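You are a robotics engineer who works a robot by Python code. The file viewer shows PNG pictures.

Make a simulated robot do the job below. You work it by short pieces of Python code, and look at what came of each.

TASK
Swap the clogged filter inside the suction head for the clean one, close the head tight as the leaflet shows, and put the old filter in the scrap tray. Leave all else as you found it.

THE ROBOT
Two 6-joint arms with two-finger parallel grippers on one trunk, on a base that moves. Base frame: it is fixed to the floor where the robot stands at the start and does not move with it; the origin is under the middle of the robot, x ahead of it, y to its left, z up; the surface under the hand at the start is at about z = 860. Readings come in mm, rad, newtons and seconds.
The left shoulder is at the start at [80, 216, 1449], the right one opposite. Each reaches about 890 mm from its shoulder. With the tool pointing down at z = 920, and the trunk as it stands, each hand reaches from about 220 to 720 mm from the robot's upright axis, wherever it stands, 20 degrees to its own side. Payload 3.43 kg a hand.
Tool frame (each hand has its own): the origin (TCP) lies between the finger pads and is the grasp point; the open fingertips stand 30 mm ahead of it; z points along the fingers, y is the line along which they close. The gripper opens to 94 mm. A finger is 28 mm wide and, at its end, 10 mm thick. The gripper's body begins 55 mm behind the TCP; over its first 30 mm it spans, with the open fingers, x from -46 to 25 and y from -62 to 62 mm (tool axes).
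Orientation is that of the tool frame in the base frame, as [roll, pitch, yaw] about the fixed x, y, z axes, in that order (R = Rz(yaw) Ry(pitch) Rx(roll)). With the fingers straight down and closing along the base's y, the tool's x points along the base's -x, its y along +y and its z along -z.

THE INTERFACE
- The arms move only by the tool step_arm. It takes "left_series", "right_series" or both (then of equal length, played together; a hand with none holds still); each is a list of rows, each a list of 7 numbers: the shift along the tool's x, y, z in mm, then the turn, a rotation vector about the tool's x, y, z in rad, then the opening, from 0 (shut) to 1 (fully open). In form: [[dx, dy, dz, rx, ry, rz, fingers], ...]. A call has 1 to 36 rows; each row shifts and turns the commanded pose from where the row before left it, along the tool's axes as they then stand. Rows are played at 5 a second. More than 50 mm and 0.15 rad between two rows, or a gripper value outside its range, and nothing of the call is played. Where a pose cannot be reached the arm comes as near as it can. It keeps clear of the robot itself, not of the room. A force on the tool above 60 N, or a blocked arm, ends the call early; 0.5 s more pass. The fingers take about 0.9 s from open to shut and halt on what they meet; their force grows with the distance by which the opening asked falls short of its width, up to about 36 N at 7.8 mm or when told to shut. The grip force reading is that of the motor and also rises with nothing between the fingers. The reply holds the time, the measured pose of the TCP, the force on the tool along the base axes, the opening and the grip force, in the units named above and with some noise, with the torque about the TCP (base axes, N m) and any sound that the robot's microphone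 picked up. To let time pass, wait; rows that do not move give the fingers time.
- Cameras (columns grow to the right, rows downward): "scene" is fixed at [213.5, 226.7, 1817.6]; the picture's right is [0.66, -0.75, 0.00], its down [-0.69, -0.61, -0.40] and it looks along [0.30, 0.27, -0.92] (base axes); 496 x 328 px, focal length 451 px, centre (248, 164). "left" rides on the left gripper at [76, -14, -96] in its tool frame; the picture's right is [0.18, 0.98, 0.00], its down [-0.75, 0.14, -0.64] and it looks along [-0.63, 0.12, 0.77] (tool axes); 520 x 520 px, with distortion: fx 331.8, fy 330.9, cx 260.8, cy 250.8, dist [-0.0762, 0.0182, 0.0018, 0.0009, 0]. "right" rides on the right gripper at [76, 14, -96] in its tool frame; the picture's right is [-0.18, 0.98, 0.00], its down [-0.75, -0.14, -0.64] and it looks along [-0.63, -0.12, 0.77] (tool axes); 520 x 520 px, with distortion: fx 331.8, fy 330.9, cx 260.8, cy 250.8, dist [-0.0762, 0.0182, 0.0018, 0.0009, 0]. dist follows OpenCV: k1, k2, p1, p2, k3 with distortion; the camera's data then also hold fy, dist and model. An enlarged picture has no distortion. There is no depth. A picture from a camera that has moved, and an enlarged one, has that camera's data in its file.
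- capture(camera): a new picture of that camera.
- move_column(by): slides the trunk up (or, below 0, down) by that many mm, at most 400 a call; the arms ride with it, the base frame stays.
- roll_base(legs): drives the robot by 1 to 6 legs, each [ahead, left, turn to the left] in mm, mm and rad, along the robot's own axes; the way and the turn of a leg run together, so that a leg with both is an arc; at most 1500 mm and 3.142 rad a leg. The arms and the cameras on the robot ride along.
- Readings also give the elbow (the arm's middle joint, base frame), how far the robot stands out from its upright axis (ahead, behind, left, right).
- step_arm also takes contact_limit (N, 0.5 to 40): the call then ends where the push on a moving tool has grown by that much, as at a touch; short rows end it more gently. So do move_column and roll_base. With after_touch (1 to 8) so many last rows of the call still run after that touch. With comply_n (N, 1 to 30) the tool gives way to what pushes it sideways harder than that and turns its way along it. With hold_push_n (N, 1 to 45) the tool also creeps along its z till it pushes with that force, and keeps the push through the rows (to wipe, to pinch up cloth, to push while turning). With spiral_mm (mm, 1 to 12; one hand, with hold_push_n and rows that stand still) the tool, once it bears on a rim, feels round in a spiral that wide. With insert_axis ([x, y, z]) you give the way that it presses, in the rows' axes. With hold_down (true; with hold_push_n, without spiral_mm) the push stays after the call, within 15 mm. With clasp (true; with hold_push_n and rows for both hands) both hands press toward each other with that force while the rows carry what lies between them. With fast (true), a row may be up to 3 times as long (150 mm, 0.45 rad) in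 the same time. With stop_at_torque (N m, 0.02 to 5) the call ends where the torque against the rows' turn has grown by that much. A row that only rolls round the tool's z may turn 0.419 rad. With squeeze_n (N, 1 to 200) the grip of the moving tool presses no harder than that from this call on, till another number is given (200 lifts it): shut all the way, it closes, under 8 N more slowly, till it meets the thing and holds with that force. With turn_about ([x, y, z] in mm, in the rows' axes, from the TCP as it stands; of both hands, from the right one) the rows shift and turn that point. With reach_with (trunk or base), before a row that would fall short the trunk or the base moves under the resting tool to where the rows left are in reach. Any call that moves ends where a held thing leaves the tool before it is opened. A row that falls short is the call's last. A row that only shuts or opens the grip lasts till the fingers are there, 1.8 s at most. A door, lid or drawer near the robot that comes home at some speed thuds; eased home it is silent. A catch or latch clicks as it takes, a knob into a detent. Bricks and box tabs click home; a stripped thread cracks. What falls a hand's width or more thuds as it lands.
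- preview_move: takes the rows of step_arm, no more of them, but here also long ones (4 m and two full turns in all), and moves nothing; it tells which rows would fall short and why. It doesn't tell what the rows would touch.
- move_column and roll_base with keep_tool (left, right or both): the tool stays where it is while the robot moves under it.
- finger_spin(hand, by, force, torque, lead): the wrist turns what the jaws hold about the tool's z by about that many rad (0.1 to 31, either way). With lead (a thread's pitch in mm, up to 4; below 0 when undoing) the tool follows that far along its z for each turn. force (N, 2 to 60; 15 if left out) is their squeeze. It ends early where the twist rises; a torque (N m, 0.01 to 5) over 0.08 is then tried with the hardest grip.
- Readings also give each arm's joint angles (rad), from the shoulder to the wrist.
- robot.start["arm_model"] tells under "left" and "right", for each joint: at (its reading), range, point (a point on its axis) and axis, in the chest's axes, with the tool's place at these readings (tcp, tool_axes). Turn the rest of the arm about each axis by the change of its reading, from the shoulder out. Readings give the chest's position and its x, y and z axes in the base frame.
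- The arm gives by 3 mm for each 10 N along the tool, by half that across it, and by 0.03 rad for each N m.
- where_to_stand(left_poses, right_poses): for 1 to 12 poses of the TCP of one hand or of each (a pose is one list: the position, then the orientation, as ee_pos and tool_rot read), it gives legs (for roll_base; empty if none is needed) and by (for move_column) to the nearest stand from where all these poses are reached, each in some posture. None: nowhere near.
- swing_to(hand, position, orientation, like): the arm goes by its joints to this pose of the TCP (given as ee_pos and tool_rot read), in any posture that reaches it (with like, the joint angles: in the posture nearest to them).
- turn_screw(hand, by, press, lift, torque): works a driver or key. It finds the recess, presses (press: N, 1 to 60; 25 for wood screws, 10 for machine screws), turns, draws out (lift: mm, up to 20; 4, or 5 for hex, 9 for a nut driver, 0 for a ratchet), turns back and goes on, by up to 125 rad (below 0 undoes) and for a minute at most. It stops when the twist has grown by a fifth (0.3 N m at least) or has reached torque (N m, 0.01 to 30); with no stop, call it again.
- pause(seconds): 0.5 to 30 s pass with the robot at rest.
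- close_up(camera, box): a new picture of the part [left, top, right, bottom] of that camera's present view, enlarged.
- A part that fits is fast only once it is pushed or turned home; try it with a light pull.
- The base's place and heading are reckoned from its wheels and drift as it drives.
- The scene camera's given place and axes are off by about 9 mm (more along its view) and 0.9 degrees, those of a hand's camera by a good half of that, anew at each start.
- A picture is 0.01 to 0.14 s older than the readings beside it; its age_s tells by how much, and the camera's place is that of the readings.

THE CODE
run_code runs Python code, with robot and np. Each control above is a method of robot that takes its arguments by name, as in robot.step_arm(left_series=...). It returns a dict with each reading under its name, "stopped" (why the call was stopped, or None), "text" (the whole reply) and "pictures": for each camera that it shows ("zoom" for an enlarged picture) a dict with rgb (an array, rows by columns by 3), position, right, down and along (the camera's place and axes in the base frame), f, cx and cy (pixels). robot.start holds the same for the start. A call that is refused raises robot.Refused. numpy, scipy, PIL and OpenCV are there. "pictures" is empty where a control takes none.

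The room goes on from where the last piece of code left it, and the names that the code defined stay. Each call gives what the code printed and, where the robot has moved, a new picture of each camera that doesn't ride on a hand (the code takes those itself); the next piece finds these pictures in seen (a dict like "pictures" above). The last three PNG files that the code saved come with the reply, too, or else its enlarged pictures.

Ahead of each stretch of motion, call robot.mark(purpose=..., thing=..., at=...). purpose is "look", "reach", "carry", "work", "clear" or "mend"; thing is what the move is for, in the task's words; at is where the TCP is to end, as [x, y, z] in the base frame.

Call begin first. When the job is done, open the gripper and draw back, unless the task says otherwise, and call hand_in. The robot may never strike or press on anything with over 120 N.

Request:
begin()

```text
The code runs in /workdir/runs/start0.
clock: 0.0
left_ee_pos: [416.0, 518.1, 1008.7]
left_tool_rot: [-3.141, 0.001, 3.141]
left_ft_force: [-0.2, -0.1, 0.5]
left_wrist_torque: [0.02, 0.02, 0.01]
left_finger_gap: 94.3
left_gripper_force: 0.1
left_joint angles: [0.733, 0.316, 0.0, 1.682, 0.0, -1.998, -0.733]
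left_elbow: [191.1, 311.8, 1114.8]
right_ee_pos: [491.5, 29.5, 1008.2]
right_tool_rot: [-3.14, -0.003, -3.141]
right_ft_force: [-0.1, 0.2, 0.7]
right_wrist_torque: [0.0, 0.03, 0.02]
right_finger_gap: 94.1
right_gripper_force: 0.1
right_joint angles: [-0.538, 0.387, 0.0, 1.574, 0.0, -1.962, 0.538]
right_elbow: [226.3, -127.6, 1128.0]
trunk travel left (down, up): [-780.0, 60.0]
robot x, y, heading: [-0.7, 1.0, 0.001]
stands out: [544.0, 332.0, 580.0, 311.0]
chest position: [-0.6, 0.4, 1448.8]
chest axes: [[1.0, 0.0, -0.0002], [0.0, 1.0, -0.0001], [0.0002, 0.0001, 1.0]]
at 0 s; pictures: scene
```

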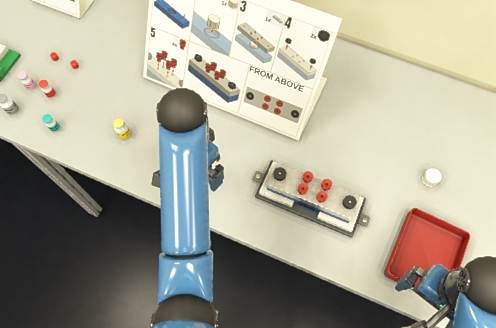

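```python
from PIL import Image
import json
print(robot.start.keys())
print(robot.start['arm_model'])
def save(p,name,s=1):
    im=Image.fromarray(np.asarray(p['rgb']).astype('uint8'))
    if s!=1: im=im.resize((int(im.width*s),int(im.height*s)),Image.LANCZOS)
    im.save(name)
r=robot.close_up(camera='scene',box=[135,0,345,145]); print(r['pictures'].keys(), r['text'])
z1=r['pictures']['zoom']; save(z1,'a.png')
r=robot.close_up(camera='scene',box=[245,150,375,245]); z2=r['pictures']['zoom']; save(z2,'b.png')
r=robot.capture(camera='left'); L0=r['pictures']['left']; save(L0,'c.png',1.5)
print({k:v for k,v in L0.items() if k!='rgb'})
```

```text
dict_keys(['stopped', 'text', 'clock', 'left_ee_pos', 'left_tool_rot', 'left_ft_force', 'left_wrist_torque', 'left_finger_gap', 'left_gripper_force', 'left_joint angles', 'left_elbow', 'right_ee_pos', 'right_tool_rot', 'right_ft_force', 'right_wrist_torque', 'right_finger_gap', 'right_gripper_force', 'right_joint angles', 'right_elbow', 'trunk travel left (down, up)', 'robot x, y, heading', 'stands out', 'chest position', 'chest axes', 'pictures', 'arm_model'])
{'left': {'at': [0.73251, 0.31573, 0.0, 1.68302, 0.0, -1.99875, -0.73234], 'range': [[-1.8675, 1.8675], [-1.15192, 2.16421], [0.0, 0.0], [0.03491, 2.56563], [-2.86234, 2.86234], [-2.00713, 2.00713], [-3.00197, 3.00197]], 'point': [[79.7, 215.4, 102.1], [79.7, 215.5, 0.3], [104.8, 238.1, -103.1], [189.6, 314.3, -332.7], [269.8, 386.4, -324.2], [415.8, 517.7, -234.5], [415.9, 517.8, -304.5]], 'axis': [[-0.0002, -0.0001, 1.0], [0.6687, -0.7435, 0.0001], [0.0, 0.0, 0.0], [0.6687, -0.7435, 0.0001], [-0.6764, -0.6083, -0.4153], [0.6687, -0.7435, 0.0], [-0.0002, -0.0002, 1.0]], 'slides': [False, False, False, False, False, False, False], 'tcp': [415.9, 517.8, -439.5], 'tool_axes':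 [[-1.0, 0.0, -0.0002], [0.0, 1.0, 0.0002], [0.0002, 0.0002, -1.0]]}, 'right': {'at': [-0.53809, 0.38764, 0.0, 1.57359, 0.0, -1.96123, 0.53826], 'range': [[-1.8675, 1.8675], [-1.15192, 2.16421], [0.0, 0.0], [0.03491, 2.56563], [-2.86234, 2.86234], [-2.00713, 2.00713], [-3.00197, 3.00197]], 'point': [[79.7, -215.8, 102.1], [79.7, -215.8, 0.2], [115.0, -194.7, -100.5], [226.8, -128.0, -321.3], [319.6, -72.6, -316.8], [491.0, 29.7, -234.6], [491.1, 29.7, -304.6]], 'axis': [[0.0002, 0.0001, -1.0], [0.5125, -0.8587, 0.0], [0.0, 0.0, 0.0], [0.5125, -0.8587, 0.0], [0.7939, 0.4739, 0.3809], [0.5125, -0.8587, 0.0001], [0.0002, 0.0, -1.0]], 'slides': [False, False, False, False, False, False, False], 'tcp': [491.1, 29.8, -439.6], 'tool_axes': [[-1.0, 0.0001, -0.0002], [0.0001, 1.0, 0.0], [0.0002, 0.0, -1.0]]}}
dict_keys(['zoom']) 2.26 times; it has an f, cx and cy of its own
{'position': array([ 341.1,  502.2, 1105.1]), 'right': array([-0.1842,  0.9829,  0.001 ]), 'down': array([0.7536, 0.1406, 0.6422]), 'along': array([ 0.631 ,  0.1191, -0.7665]), 'f': 331.8, 'cx': 260.8, 'cy': 250.8, 'fy': 330.9, 'dist': array([-0.0762,  0.0182,  0.0018,  0.0009,  0.    ]), 'model': 'radial', 'age_s': 0.052}
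at 0 s; pictures: a.png, b.png, c.png
```

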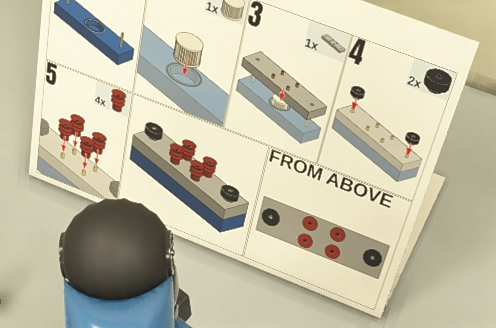

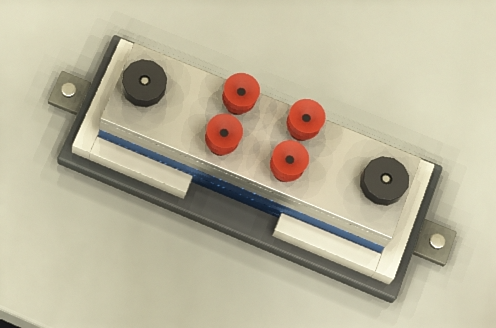

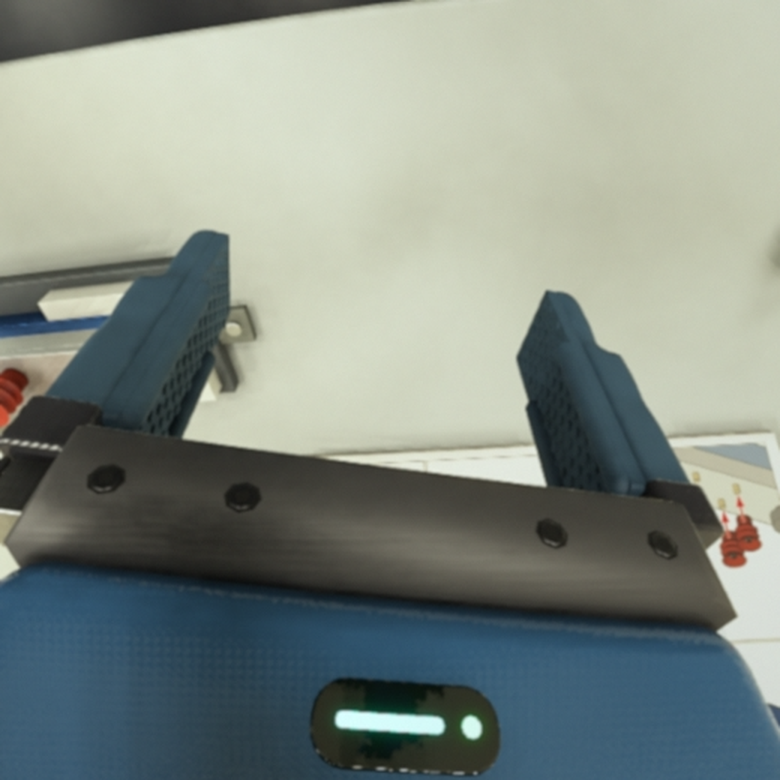

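```python
def zoom(cam,box,name=None,s=1):
    r=robot.close_up(camera=cam,box=box); p=r['pictures']['zoom']
    if name: save(p,name,s)
    return p
zoom('scene',[145,0,255,73],'a.png',2)
zoom('scene',[235,0,345,73],'b.png',2)
zoom('scene',[140,25,250,98],'c.png',2)
```

```text
at 0 s; pictures: a.png, b.png, c.png
```

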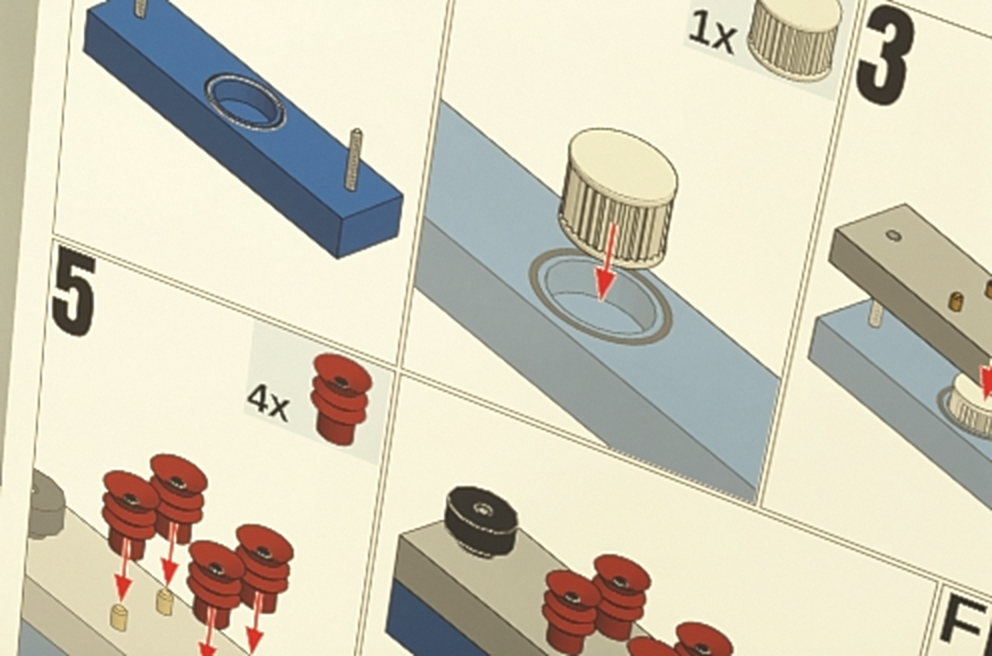

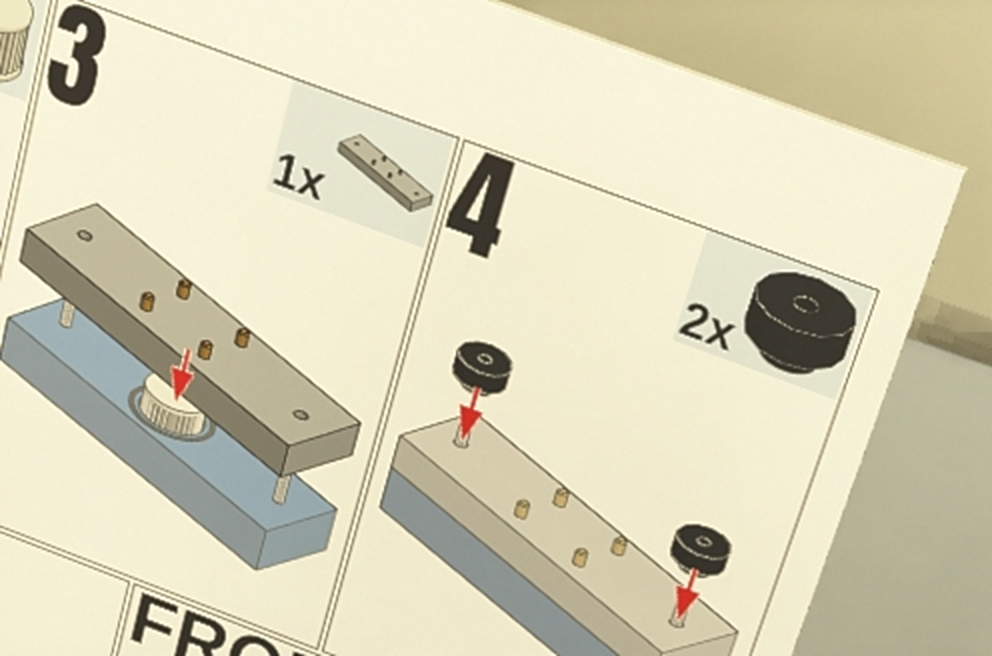

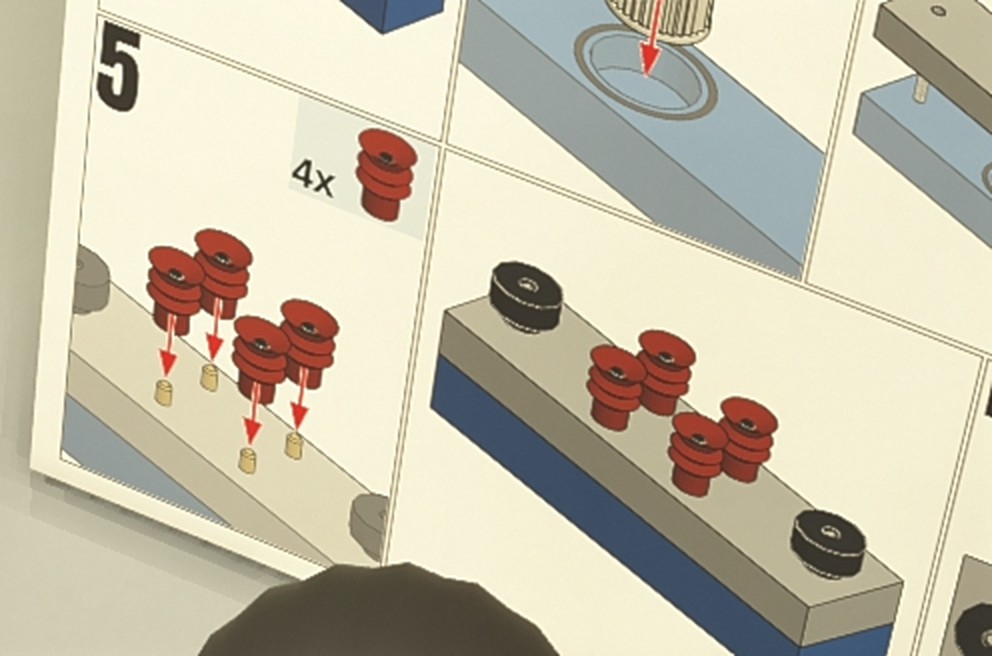

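```python
zoom('scene',[180,50,320,142],'a.png',2)
zf=zoom('scene',[390,150,472,204],'b.png',2)
r=robot.capture(camera='right'); R0=r['pictures']['right']; save(R0,'c.png',1.5)
S0=robot.start['pictures']['scene']
print({k:v for k,v in S0.items() if k!='rgb'})
print({k:v for k,v in zf.items() if k!='rgb'})
```

```text
{'position': array([ 213.5,  226.7, 1817.6]), 'right': array([ 0.663 , -0.7486,  0.    ]), 'down': array([-0.6857, -0.6073, -0.4013]), 'along': array([ 0.3004,  0.266 , -0.916 ]), 'f': 450.6, 'cx': 248.0, 'cy': 164.0, 'age_s': 0.069}
{'position': array([ 213.5,  226.7, 1817.6]), 'right': array([ 0.663 , -0.7486,  0.    ]), 'down': array([-0.6857, -0.6073, -0.4013]), 'along': array([ 0.3004,  0.266 , -0.916 ]), 'f': 2725.5, 'cx': -858.9, 'cy': 85.4, 'age_s': 0.069}
at 0 s; pictures: a.png, b.png, c.png
```

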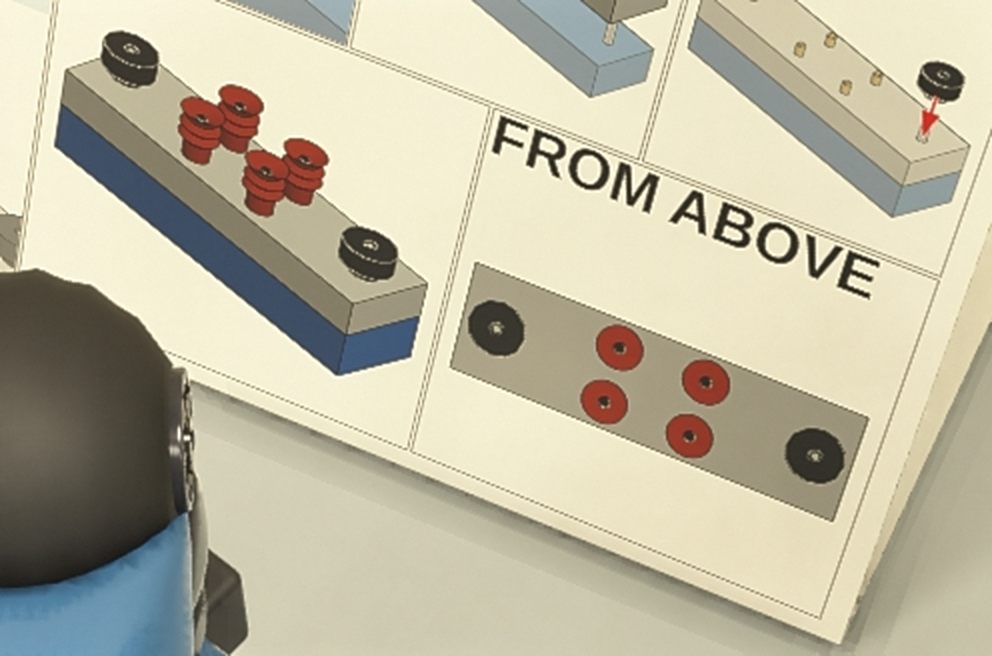

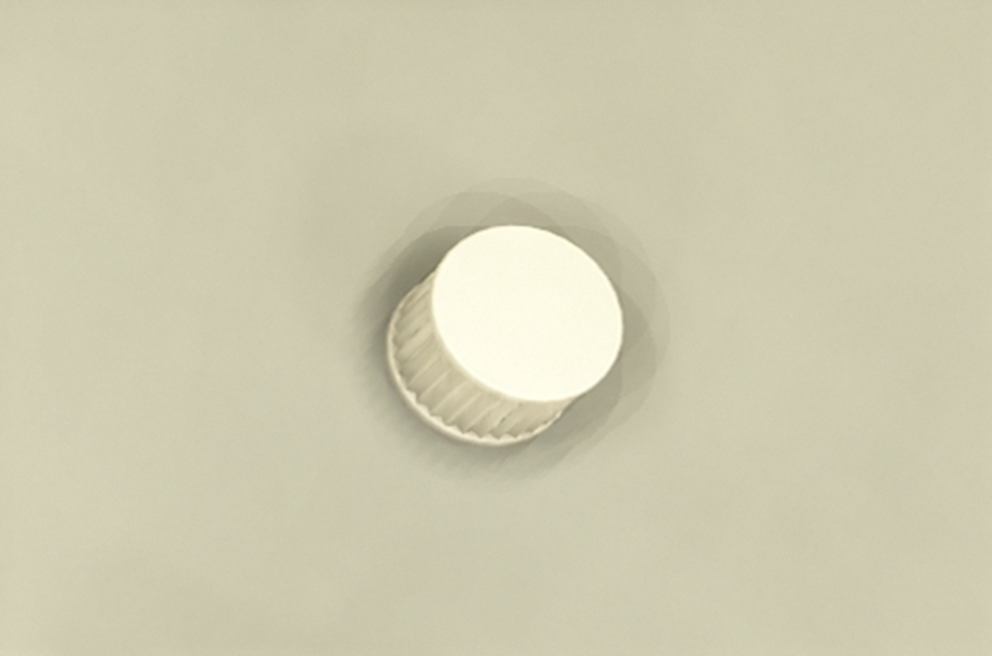

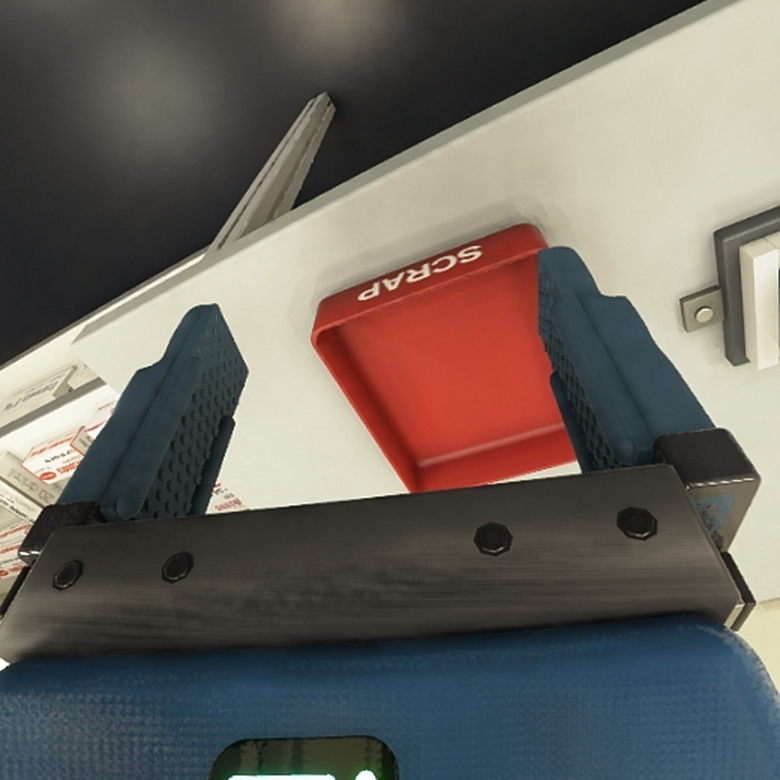

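```python
zl=zoom('scene',[248,155,330,209],'a.png',2)
zr=zoom('scene',[295,180,377,234],'b.png',2)
zm=zoom('scene',[270,175,352,229],'c.png',2)
def ray(p,u,v):
    if 'dist' in p and p.get('dist') is not None and np.any(p['dist']):
        import cv2
        K=np.array([[p['f'],0,p['cx']],[0,p.get('fy',p['f']),p['cy']],[0,0,1]])
        x,y=cv2.undistortPoints(np.array([[[u,v]]],float),K,np.array(p['dist'],float))[0,0]
    else:
        x=(u-p['cx'])/p['f']; y=(v-p['cy'])/p.get('fy',p['f'])
    d=np.array(p['along'])+x*np.array(p['right'])+y*np.array(p['down'])
    return np.array(p['position'],float),d/np.linalg.norm(d)
def hit(p,u,v,z):
    o,d=ray(p,u,v); return o+d*(z-o[2])/d[2]
def proj(p,X):
    d=np.array(X,float)-p['position']; x=d@p['right']/(d@p['along']); y=d@p['down']/(d@p['along'])
    if 'dist' in p and p.get('dist') is not None and np.any(p['dist']):
        k1,k2,p1,p2,k3=p['dist']; r2=x*x+y*y; k=1+k1*r2+k2*r2*r2+k3*r2**3
        x,y=x*k+2*p1*x*y+p2*(r2+2*x*x), y*k+p1*(r2+2*y*y)+2*p2*x*y
    return np.array([p['cx']+p['f']*x,p['cy']+p.get('fy',p['f'])*y])
def tri(obs):
    A=np.zeros((3,3));b=np.zeros(3);rs=[]
    for p,u,v in obs:
        o,d=ray(p,u,v); M=np.eye(3)-np.outer(d,d); A+=M;b+=M@o; rs.append((o,M))
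    X=np.linalg.solve(A,b); return X,[round(float(np.linalg.norm(M@(X-o))),2) for o,M in rs]
np.set_printoptions(precision=2,suppress=True)
for n,(u,v) in dict(boltL=(68,90),boltR=(437,241),nutL=(145,80),nutR=(386,178)).items():
    print(n,[hit(z2,u,v,z) for z in (865,900,920)])
print('boltL',tri([(z2,68,90),(L0,233/1.5,328/1.5)]))
print('boltR',tri([(z2,437,241),(R0,704/1.5,314/1.5)]))
print('filter',hit(zf,264,157,885))
```

```text
boltL [array([518.32, 466.52, 865.  ]), array([507.12, 457.71, 900.  ]), array([500.72, 452.67, 920.  ])]
boltR [array([595.5 , 223.55, 865.  ]), array([581.46, 223.66, 900.  ]), array([573.44, 223.73, 920.  ])]
nutL [array([557.54, 433.02, 865.  ]), array([544.9 , 425.44, 900.  ]), array([537.68, 421.11, 920.  ])]
nutR [array([608.09, 272.79, 865.  ]), array([593.59, 271.1 , 900.  ]), array([585.31, 270.13, 920.  ])]
boltL (array([501.85, 453.31, 898.04]), [7.1, 7.1])
boltR (array([616.77, 219.81, 830.09]), [7.66, 7.66])
filter [772.67 167.94 885.  ]
at 0 s; pictures: a.png, b.png, c.png
```

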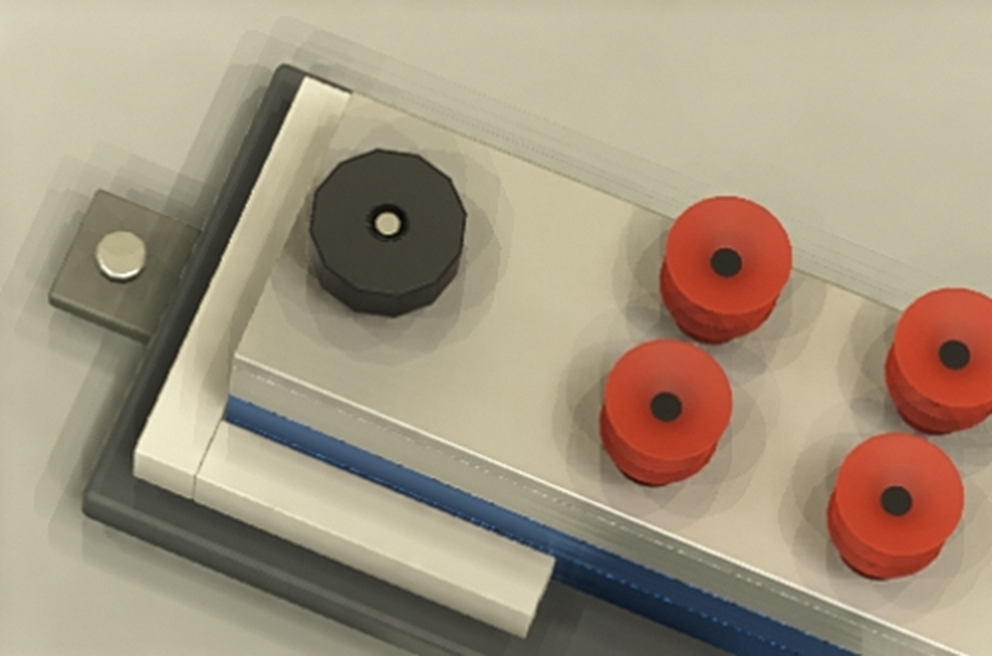

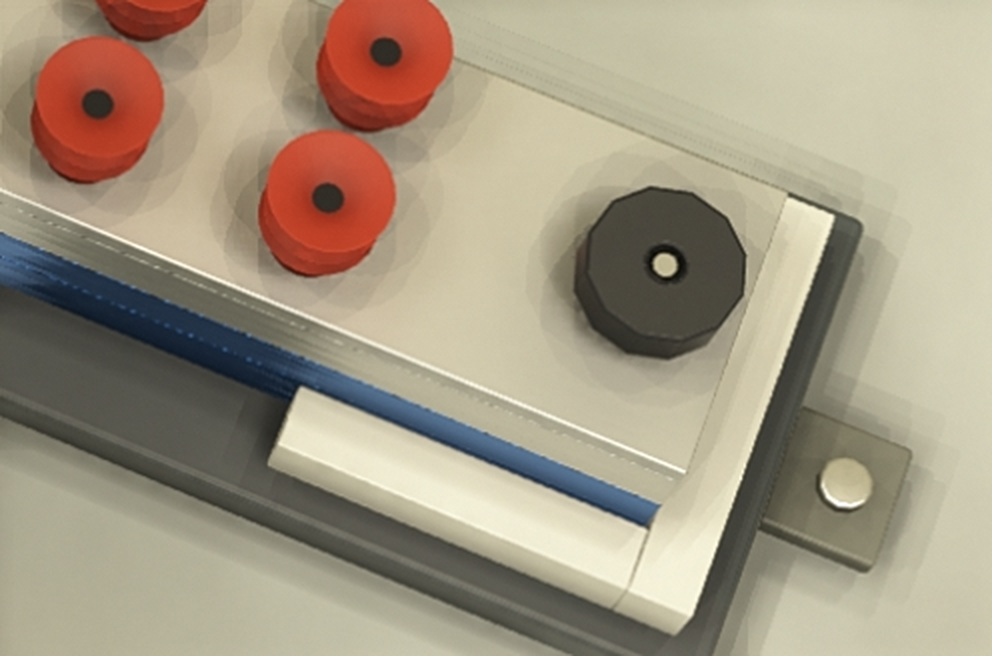

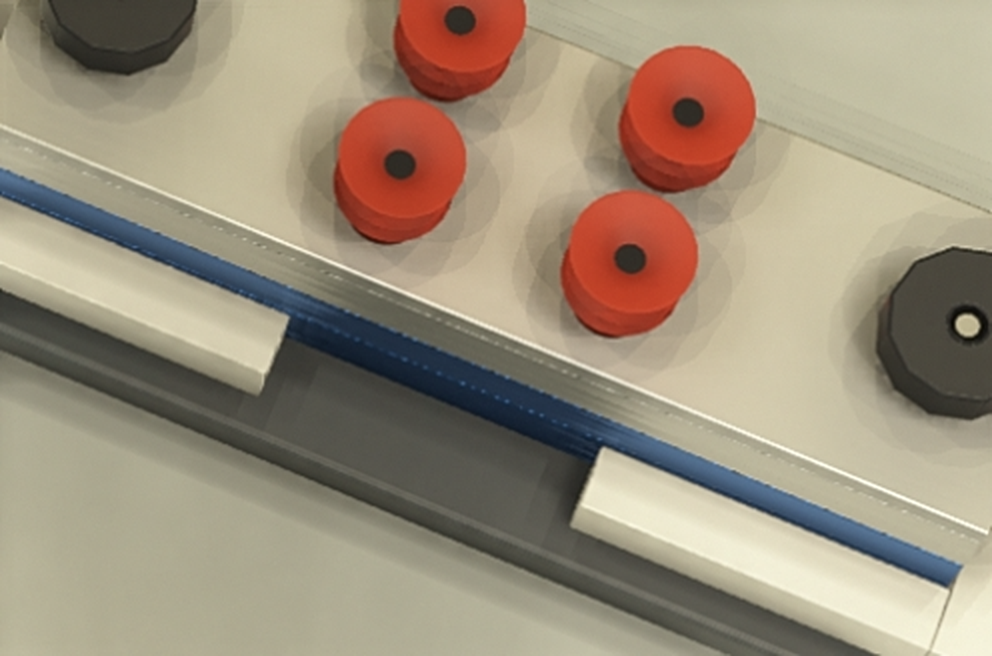

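```python
from scipy.spatial.transform import Rotation as Rot
nL=hit(zl,388/2,223/2,915); nR=hit(zr,665/2,264/2,915)
C=(nL+nR)/2; v=(nL-nR); print('nut dist',np.linalg.norm(v)); v/=np.linalg.norm(v); u=np.array([v[1],-v[0],0]); th=np.arctan2(u[1],u[0]); print(C,u,th)
def uv(X): d=np.array(X)-C; return np.array([d@u,d@v,X[2]])
for n,(a,b,z) in dict(edge1=(0,137,860),edge2=(160,206,860),edge3=(380,296,860),leafL=(143,78,860),leafR=(305,141,860),leafback=(326,76,860),yellow=(122,130,880),
     tray1=(413,207,885),tray2=(471,234,885),tray3=(385,277,865),filter=(432,176,885)).items():
    print(n,uv(hit(S0,a,b,z)))
for n,(p,a,b,z) in dict(cov1=(zl,235,355,900),cov2=(zl,352,94,900),cov3=(zr,686,472,900),cov4=(zr,787,193,900),
   nutLa=(zl,311,222,915),nutLb=(zl,466,222,915),cup1=(zm,400,163,920),cup2=(zm,460,20,920),cup3=(zm,688,112,920),cup4=(zm,630,258,920),cupa=(zm,338,163,920),cupb=(zm,465,163,920),
   gap1=(zm,289,316,880),gap2=(zm,602,448,880)).items():
    print(n,uv(hit(p,a/2,b/2,z)))
print('origin',uv([0,0,0]))
def rpy(yaw): return [np.pi,0,np.pi+yaw]
def P(a,b,z): return (C*[1,1,0]+a*u+b*v+[0,0,z])
res=robot.where_to_stand(left_poses=[list(P(0,80,935))+rpy(th),list(P(0,0,920))+rpy(th-np.pi/2),list(P(0,200,980))+rpy(th-np.pi/2)],
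   right_poses=[list(P(0,-80,935))+rpy(th),list(P(0,0,915))+rpy(th),list(P(144,-234,895))+rpy(th),list(P(-11,-251,900))+rpy(th)])
print(res)
```

```text
nut dist 159.36230042673736
[563.09 346.17 915.  ] [0.95 0.3  0.  ] 0.306166558741197
edge1 [-162.14  730.34  860.  ]
edge2 [-159.21  299.61  860.  ]
edge3 [-146.48 -206.49  860.  ]
leafL [123.02 501.45 860.  ]
leafR [123.35  62.59 860.  ]
leafback [317.06  80.24 860.  ]
yellow [-34.76 464.27 880.  ]
tray1 [  56.36 -210.84  885.  ]
tray2 [  47.98 -339.24  885.  ]
tray3 [-106.66 -203.52  865.  ]
filter [ 144.24 -229.85  885.  ]
cov1 [-28.89  96.55 900.  ]
cov2 [ 27.21  96.97 900.  ]
cov3 [-28.7  -96.58 900.  ]
cov4 [ 27.65 -96.42 900.  ]
nutLa [ -5.43  92.36 915.  ]
nutLb [  5.86  66.99 915.  ]
cup1 [-14.18  21.4  920.  ]
cup2 [ 15.44  21.47 920.  ]
cup3 [ 15.42 -21.52 920.  ]
cup4 [-14.37 -21.61 920.  ]
cupa [-18.61  31.35 920.  ]
cupb [ -9.54  10.97 920.  ]
gap1 [-34.14  30.42 880.  ]
gap2 [-34.53 -30.1  880.  ]
origin [-641.24 -160.36    0.  ]
{'stopped': None, 'text': 'legs: [[300.0, 150.0, 0.0], [0.0, 0.0, 0.262]]\nby: 0.0', 'legs': [[300.0, 150.0, 0.0], [0.0, 0.0, 0.262]], 'by': 0.0, 'pictures': {}}
at 0 s; pictures: scene
```

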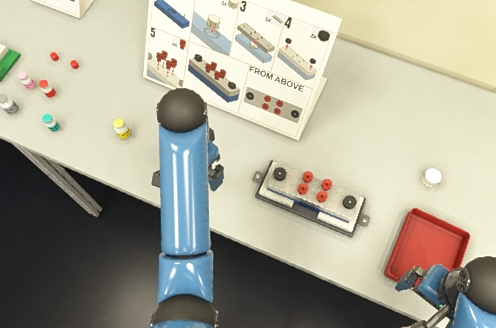

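```python
stand=P(-460,-25,0)
d=stand[:2]-np.array([-0.7,1.0]); h=th/2
leg=np.array([[np.cos(h),np.sin(h)],[-np.sin(h),np.cos(h)]])@d/(np.sin(h)/h)
print(stand,leg)
robot.mark(purpose='reach',thing='suction head',at=[float(x) for x in P(31,4,1008)])
r=robot.roll_base(legs=[[float(leg[0]),float(leg[1]),float(th)]]); print(r['text']); st=r
R1=robot.capture(camera='right')['pictures']['right']; save(R1,'a.png',1.5)
L1=robot.capture(camera='left')['pictures']['left']; save(L1,'b.png',1.5)
```

```text
[132.02 183.69   0.  ] [159.65 160.94]
clock: 2.6
left_ee_pos: [381.5, 801.6, 1007.7]
left_tool_rot: [-3.141, -0.004, -2.846]
left_ft_force: [0.3, 0.0, -0.4]
left_wrist_torque: [-0.01, 0.0, -0.02]
left_finger_gap: 94.3
left_gripper_force: 0.1
left_joint angles: [0.733, 0.316, 0.0, 1.682, 0.0, -1.998, -0.733]
left_elbow: [228.0, 539.8, 1115.4]
right_ee_pos: [596.1, 354.7, 1007.8]
right_tool_rot: [-3.14, -0.003, -2.848]
right_ft_force: [0.0, 0.2, -0.1]
right_wrist_torque: [-0.04, -0.02, 0.03]
right_finger_gap: 94.1
right_gripper_force: 0.1
right_joint angles: [-0.538, 0.387, 0.0, 1.574, 0.0, -1.962, 0.538]
right_elbow: [385.5, 123.8, 1125.8]
trunk travel left (down, up): [-780.0, 60.0]
robot x, y, heading: [132.5, 184.0, 0.298]
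stands out: [545.0, 375.0, 581.0, 332.0]
chest position: [134.8, 185.5, 1448.0]
chest axes: [[0.9566, 0.2914, -0.0011], [-0.2914, 0.9566, -0.0011], [0.0007, 0.0014, 1.0]]
at 3 s; pictures: scene, a.png, b.png
```

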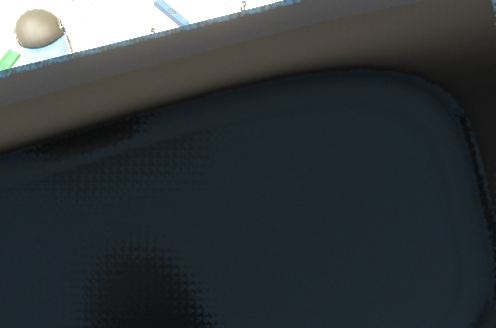

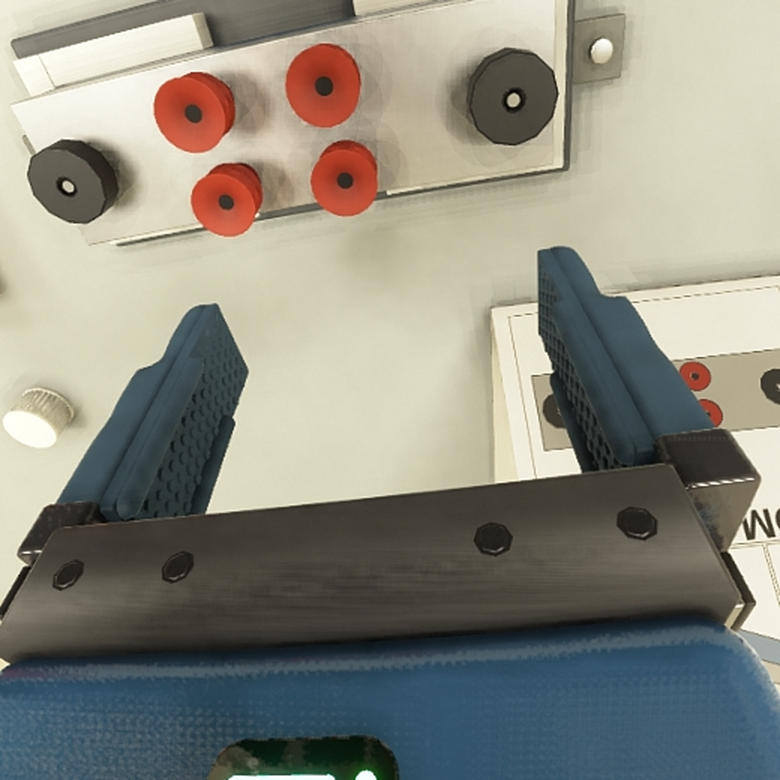

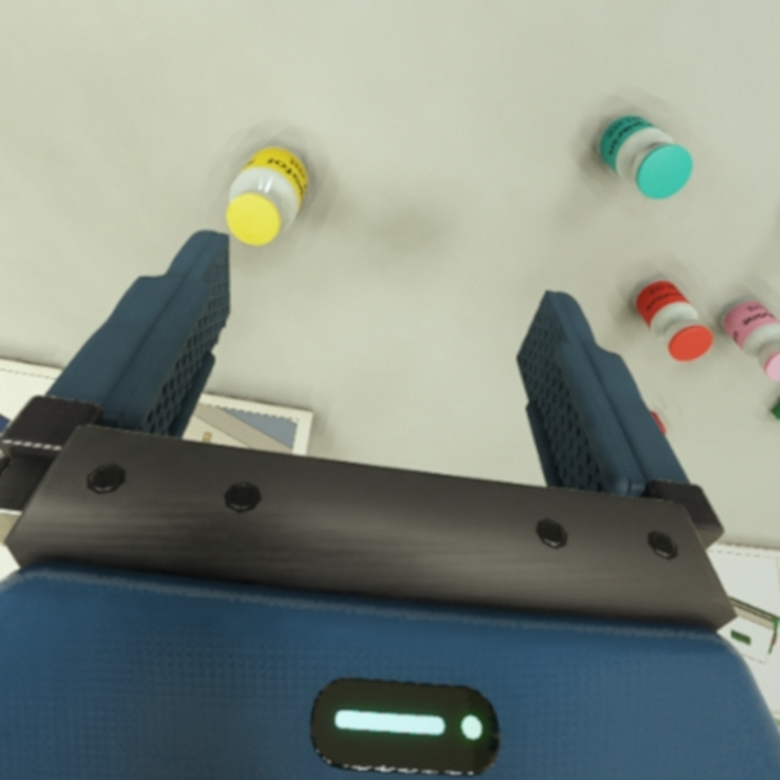

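```python
Ra=zoom('right',[0,40,160,200],'a.png',2)
Rb=zoom('right',[270,0,430,160],'b.png',2)
Rc=zoom('right',[90,10,270,190],'c.png',2)
print({k:v for k,v in Ra.items() if k!='rgb'}, Ra['rgb'].shape)
for z in (905,910,915,920,925):
    a=hit(R1,67/1.5,187/1.5,z); b=hit(R1,513/1.5,100/1.5,z); print(z,uv(a),uv(b),np.linalg.norm(a-b))
```

```text
{'position': array([ 518.2,  347.3, 1104.8]), 'right': array([-0.11,  0.99, -0.  ]), 'down': array([0.76, 0.09, 0.64]), 'along': array([ 0.64,  0.07, -0.77]), 'f': 966.3, 'cx': 816.6, 'cy': 666.5, 'age_s': 0.036} (520, 520, 3)
905 [  -3.93 -128.92  905.  ] [  1.09  50.95 905.  ] 179.94431191828832
910 [  -4.89 -125.33  910.  ] [  0.    50.04 910.  ] 175.44120100942226
915 [  -5.86 -121.74  915.  ] [ -1.09  49.14 915.  ] 170.93809010055617
920 [  -6.82 -118.14  920.  ] [ -2.18  48.23 920.  ] 166.43497919169013
925 [  -7.79 -114.55  925.  ] [ -3.27  47.32 925.  ] 161.93186828282407
at 3 s; pictures: a.png, b.png, c.png
```

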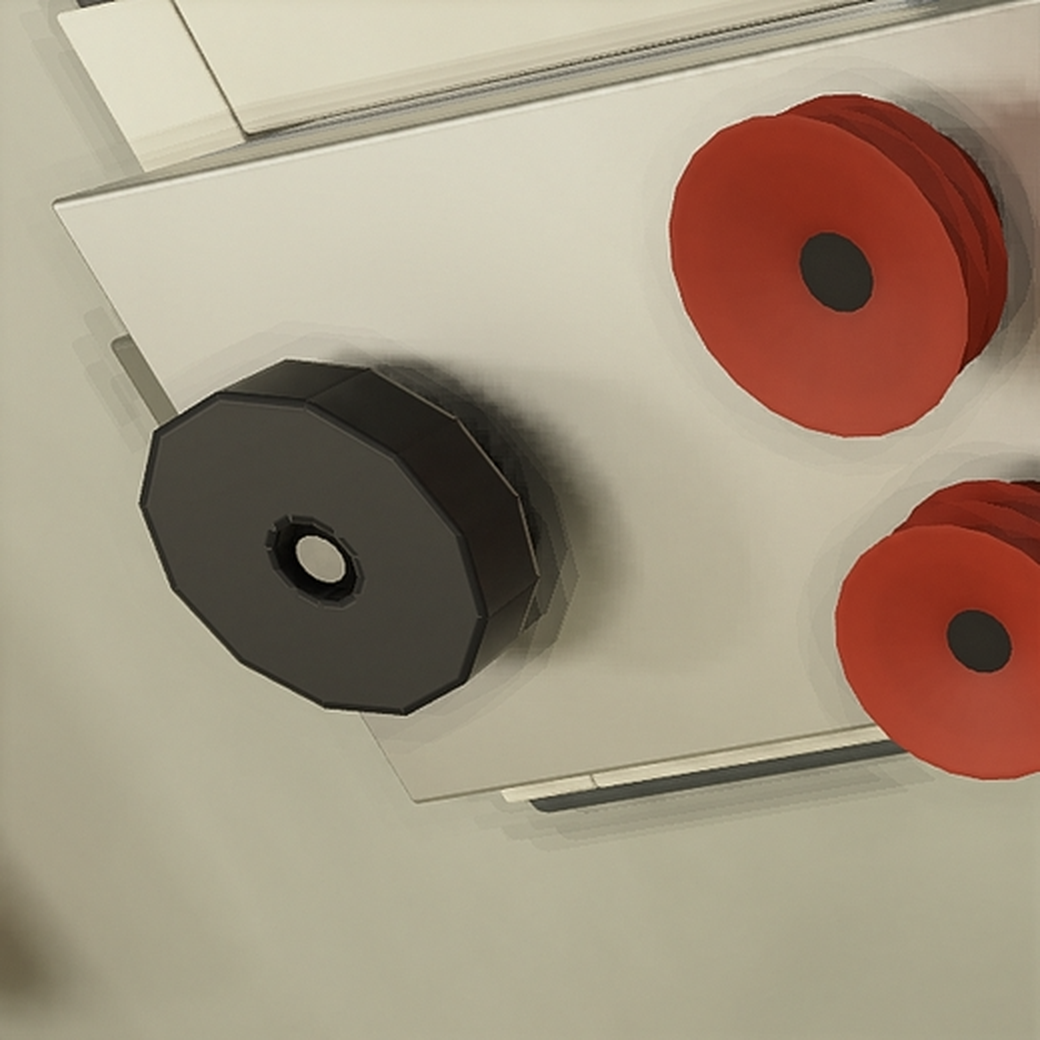

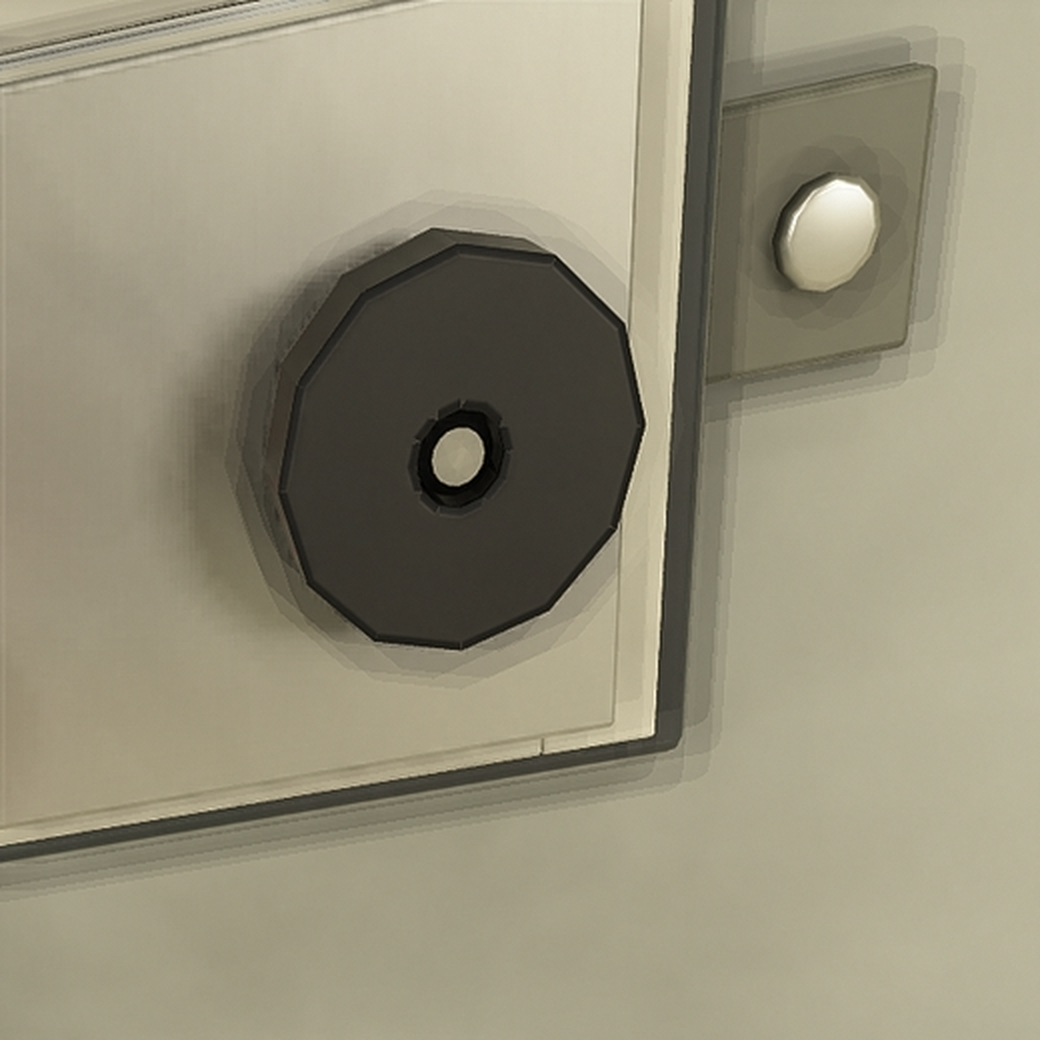

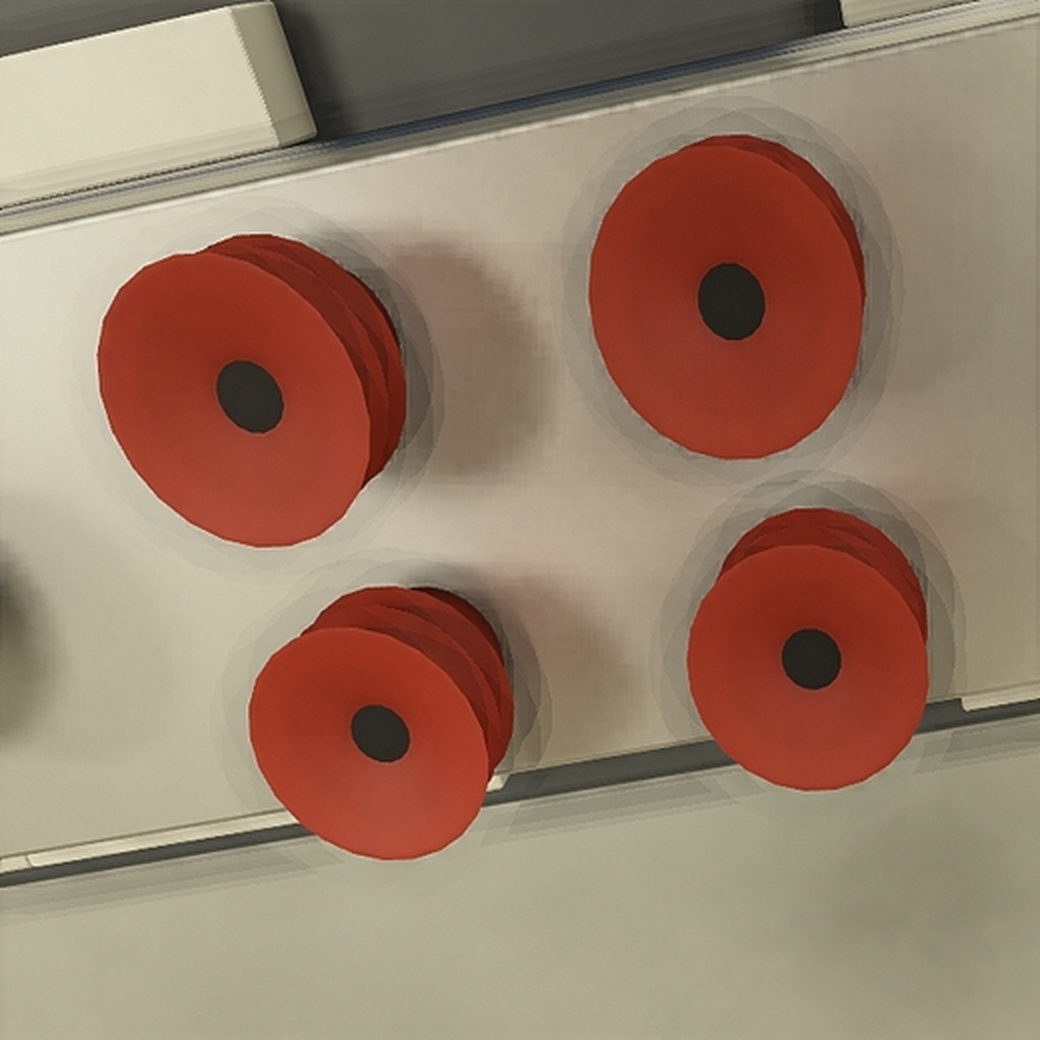

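```python
Fa=zoom('right',[90,190,190,290],'a.png',2)
Fb=zoom('right',[330,150,430,250],'b.png',2)
def Rm(rot): return Rot.from_euler('xyz',rot).as_matrix()
pr=np.array(st['right_ee_pos']);Rr=Rm(st['right_tool_rot'])
for p in (Fa,Fb):
  for s in (-1,1):
    print([ (proj(p,pr+Rr@np.array([x,s*47.05,30]))*2).round() for x in (-14,0,14)])
print(robot.capture(camera='right').keys())
for i in range(4):
    p=robot.capture(camera='right')['pictures']['right']; print(np.array2string(p['position'],precision=3),np.array2string(p['along'],precision=5))
```

```text
[array([830., 540.]), array([721., 306.]), array([599.,  43.])]
[array([2798.,  243.]), array([2804.,  -27.]), array([2811., -333.])]
[array([-1612.,   950.]), array([-1720.,   716.]), array([-1842.,   455.])]
[array([351., 654.]), array([357., 384.]), array([364.,  79.])]
dict_keys(['stopped', 'text', 'taken', 'pictures'])
[ 518.2  347.3 1104.8] [ 0.6385  0.0703 -0.7664]
[ 518.2  347.3 1104.8] [ 0.6385  0.0703 -0.7664]
[ 518.2  347.3 1104.8] [ 0.6385  0.0703 -0.7664]
[ 518.2  347.3 1104.8] [ 0.6385  0.0703 -0.7664]
at 3 s; pictures: a.png, b.png
```

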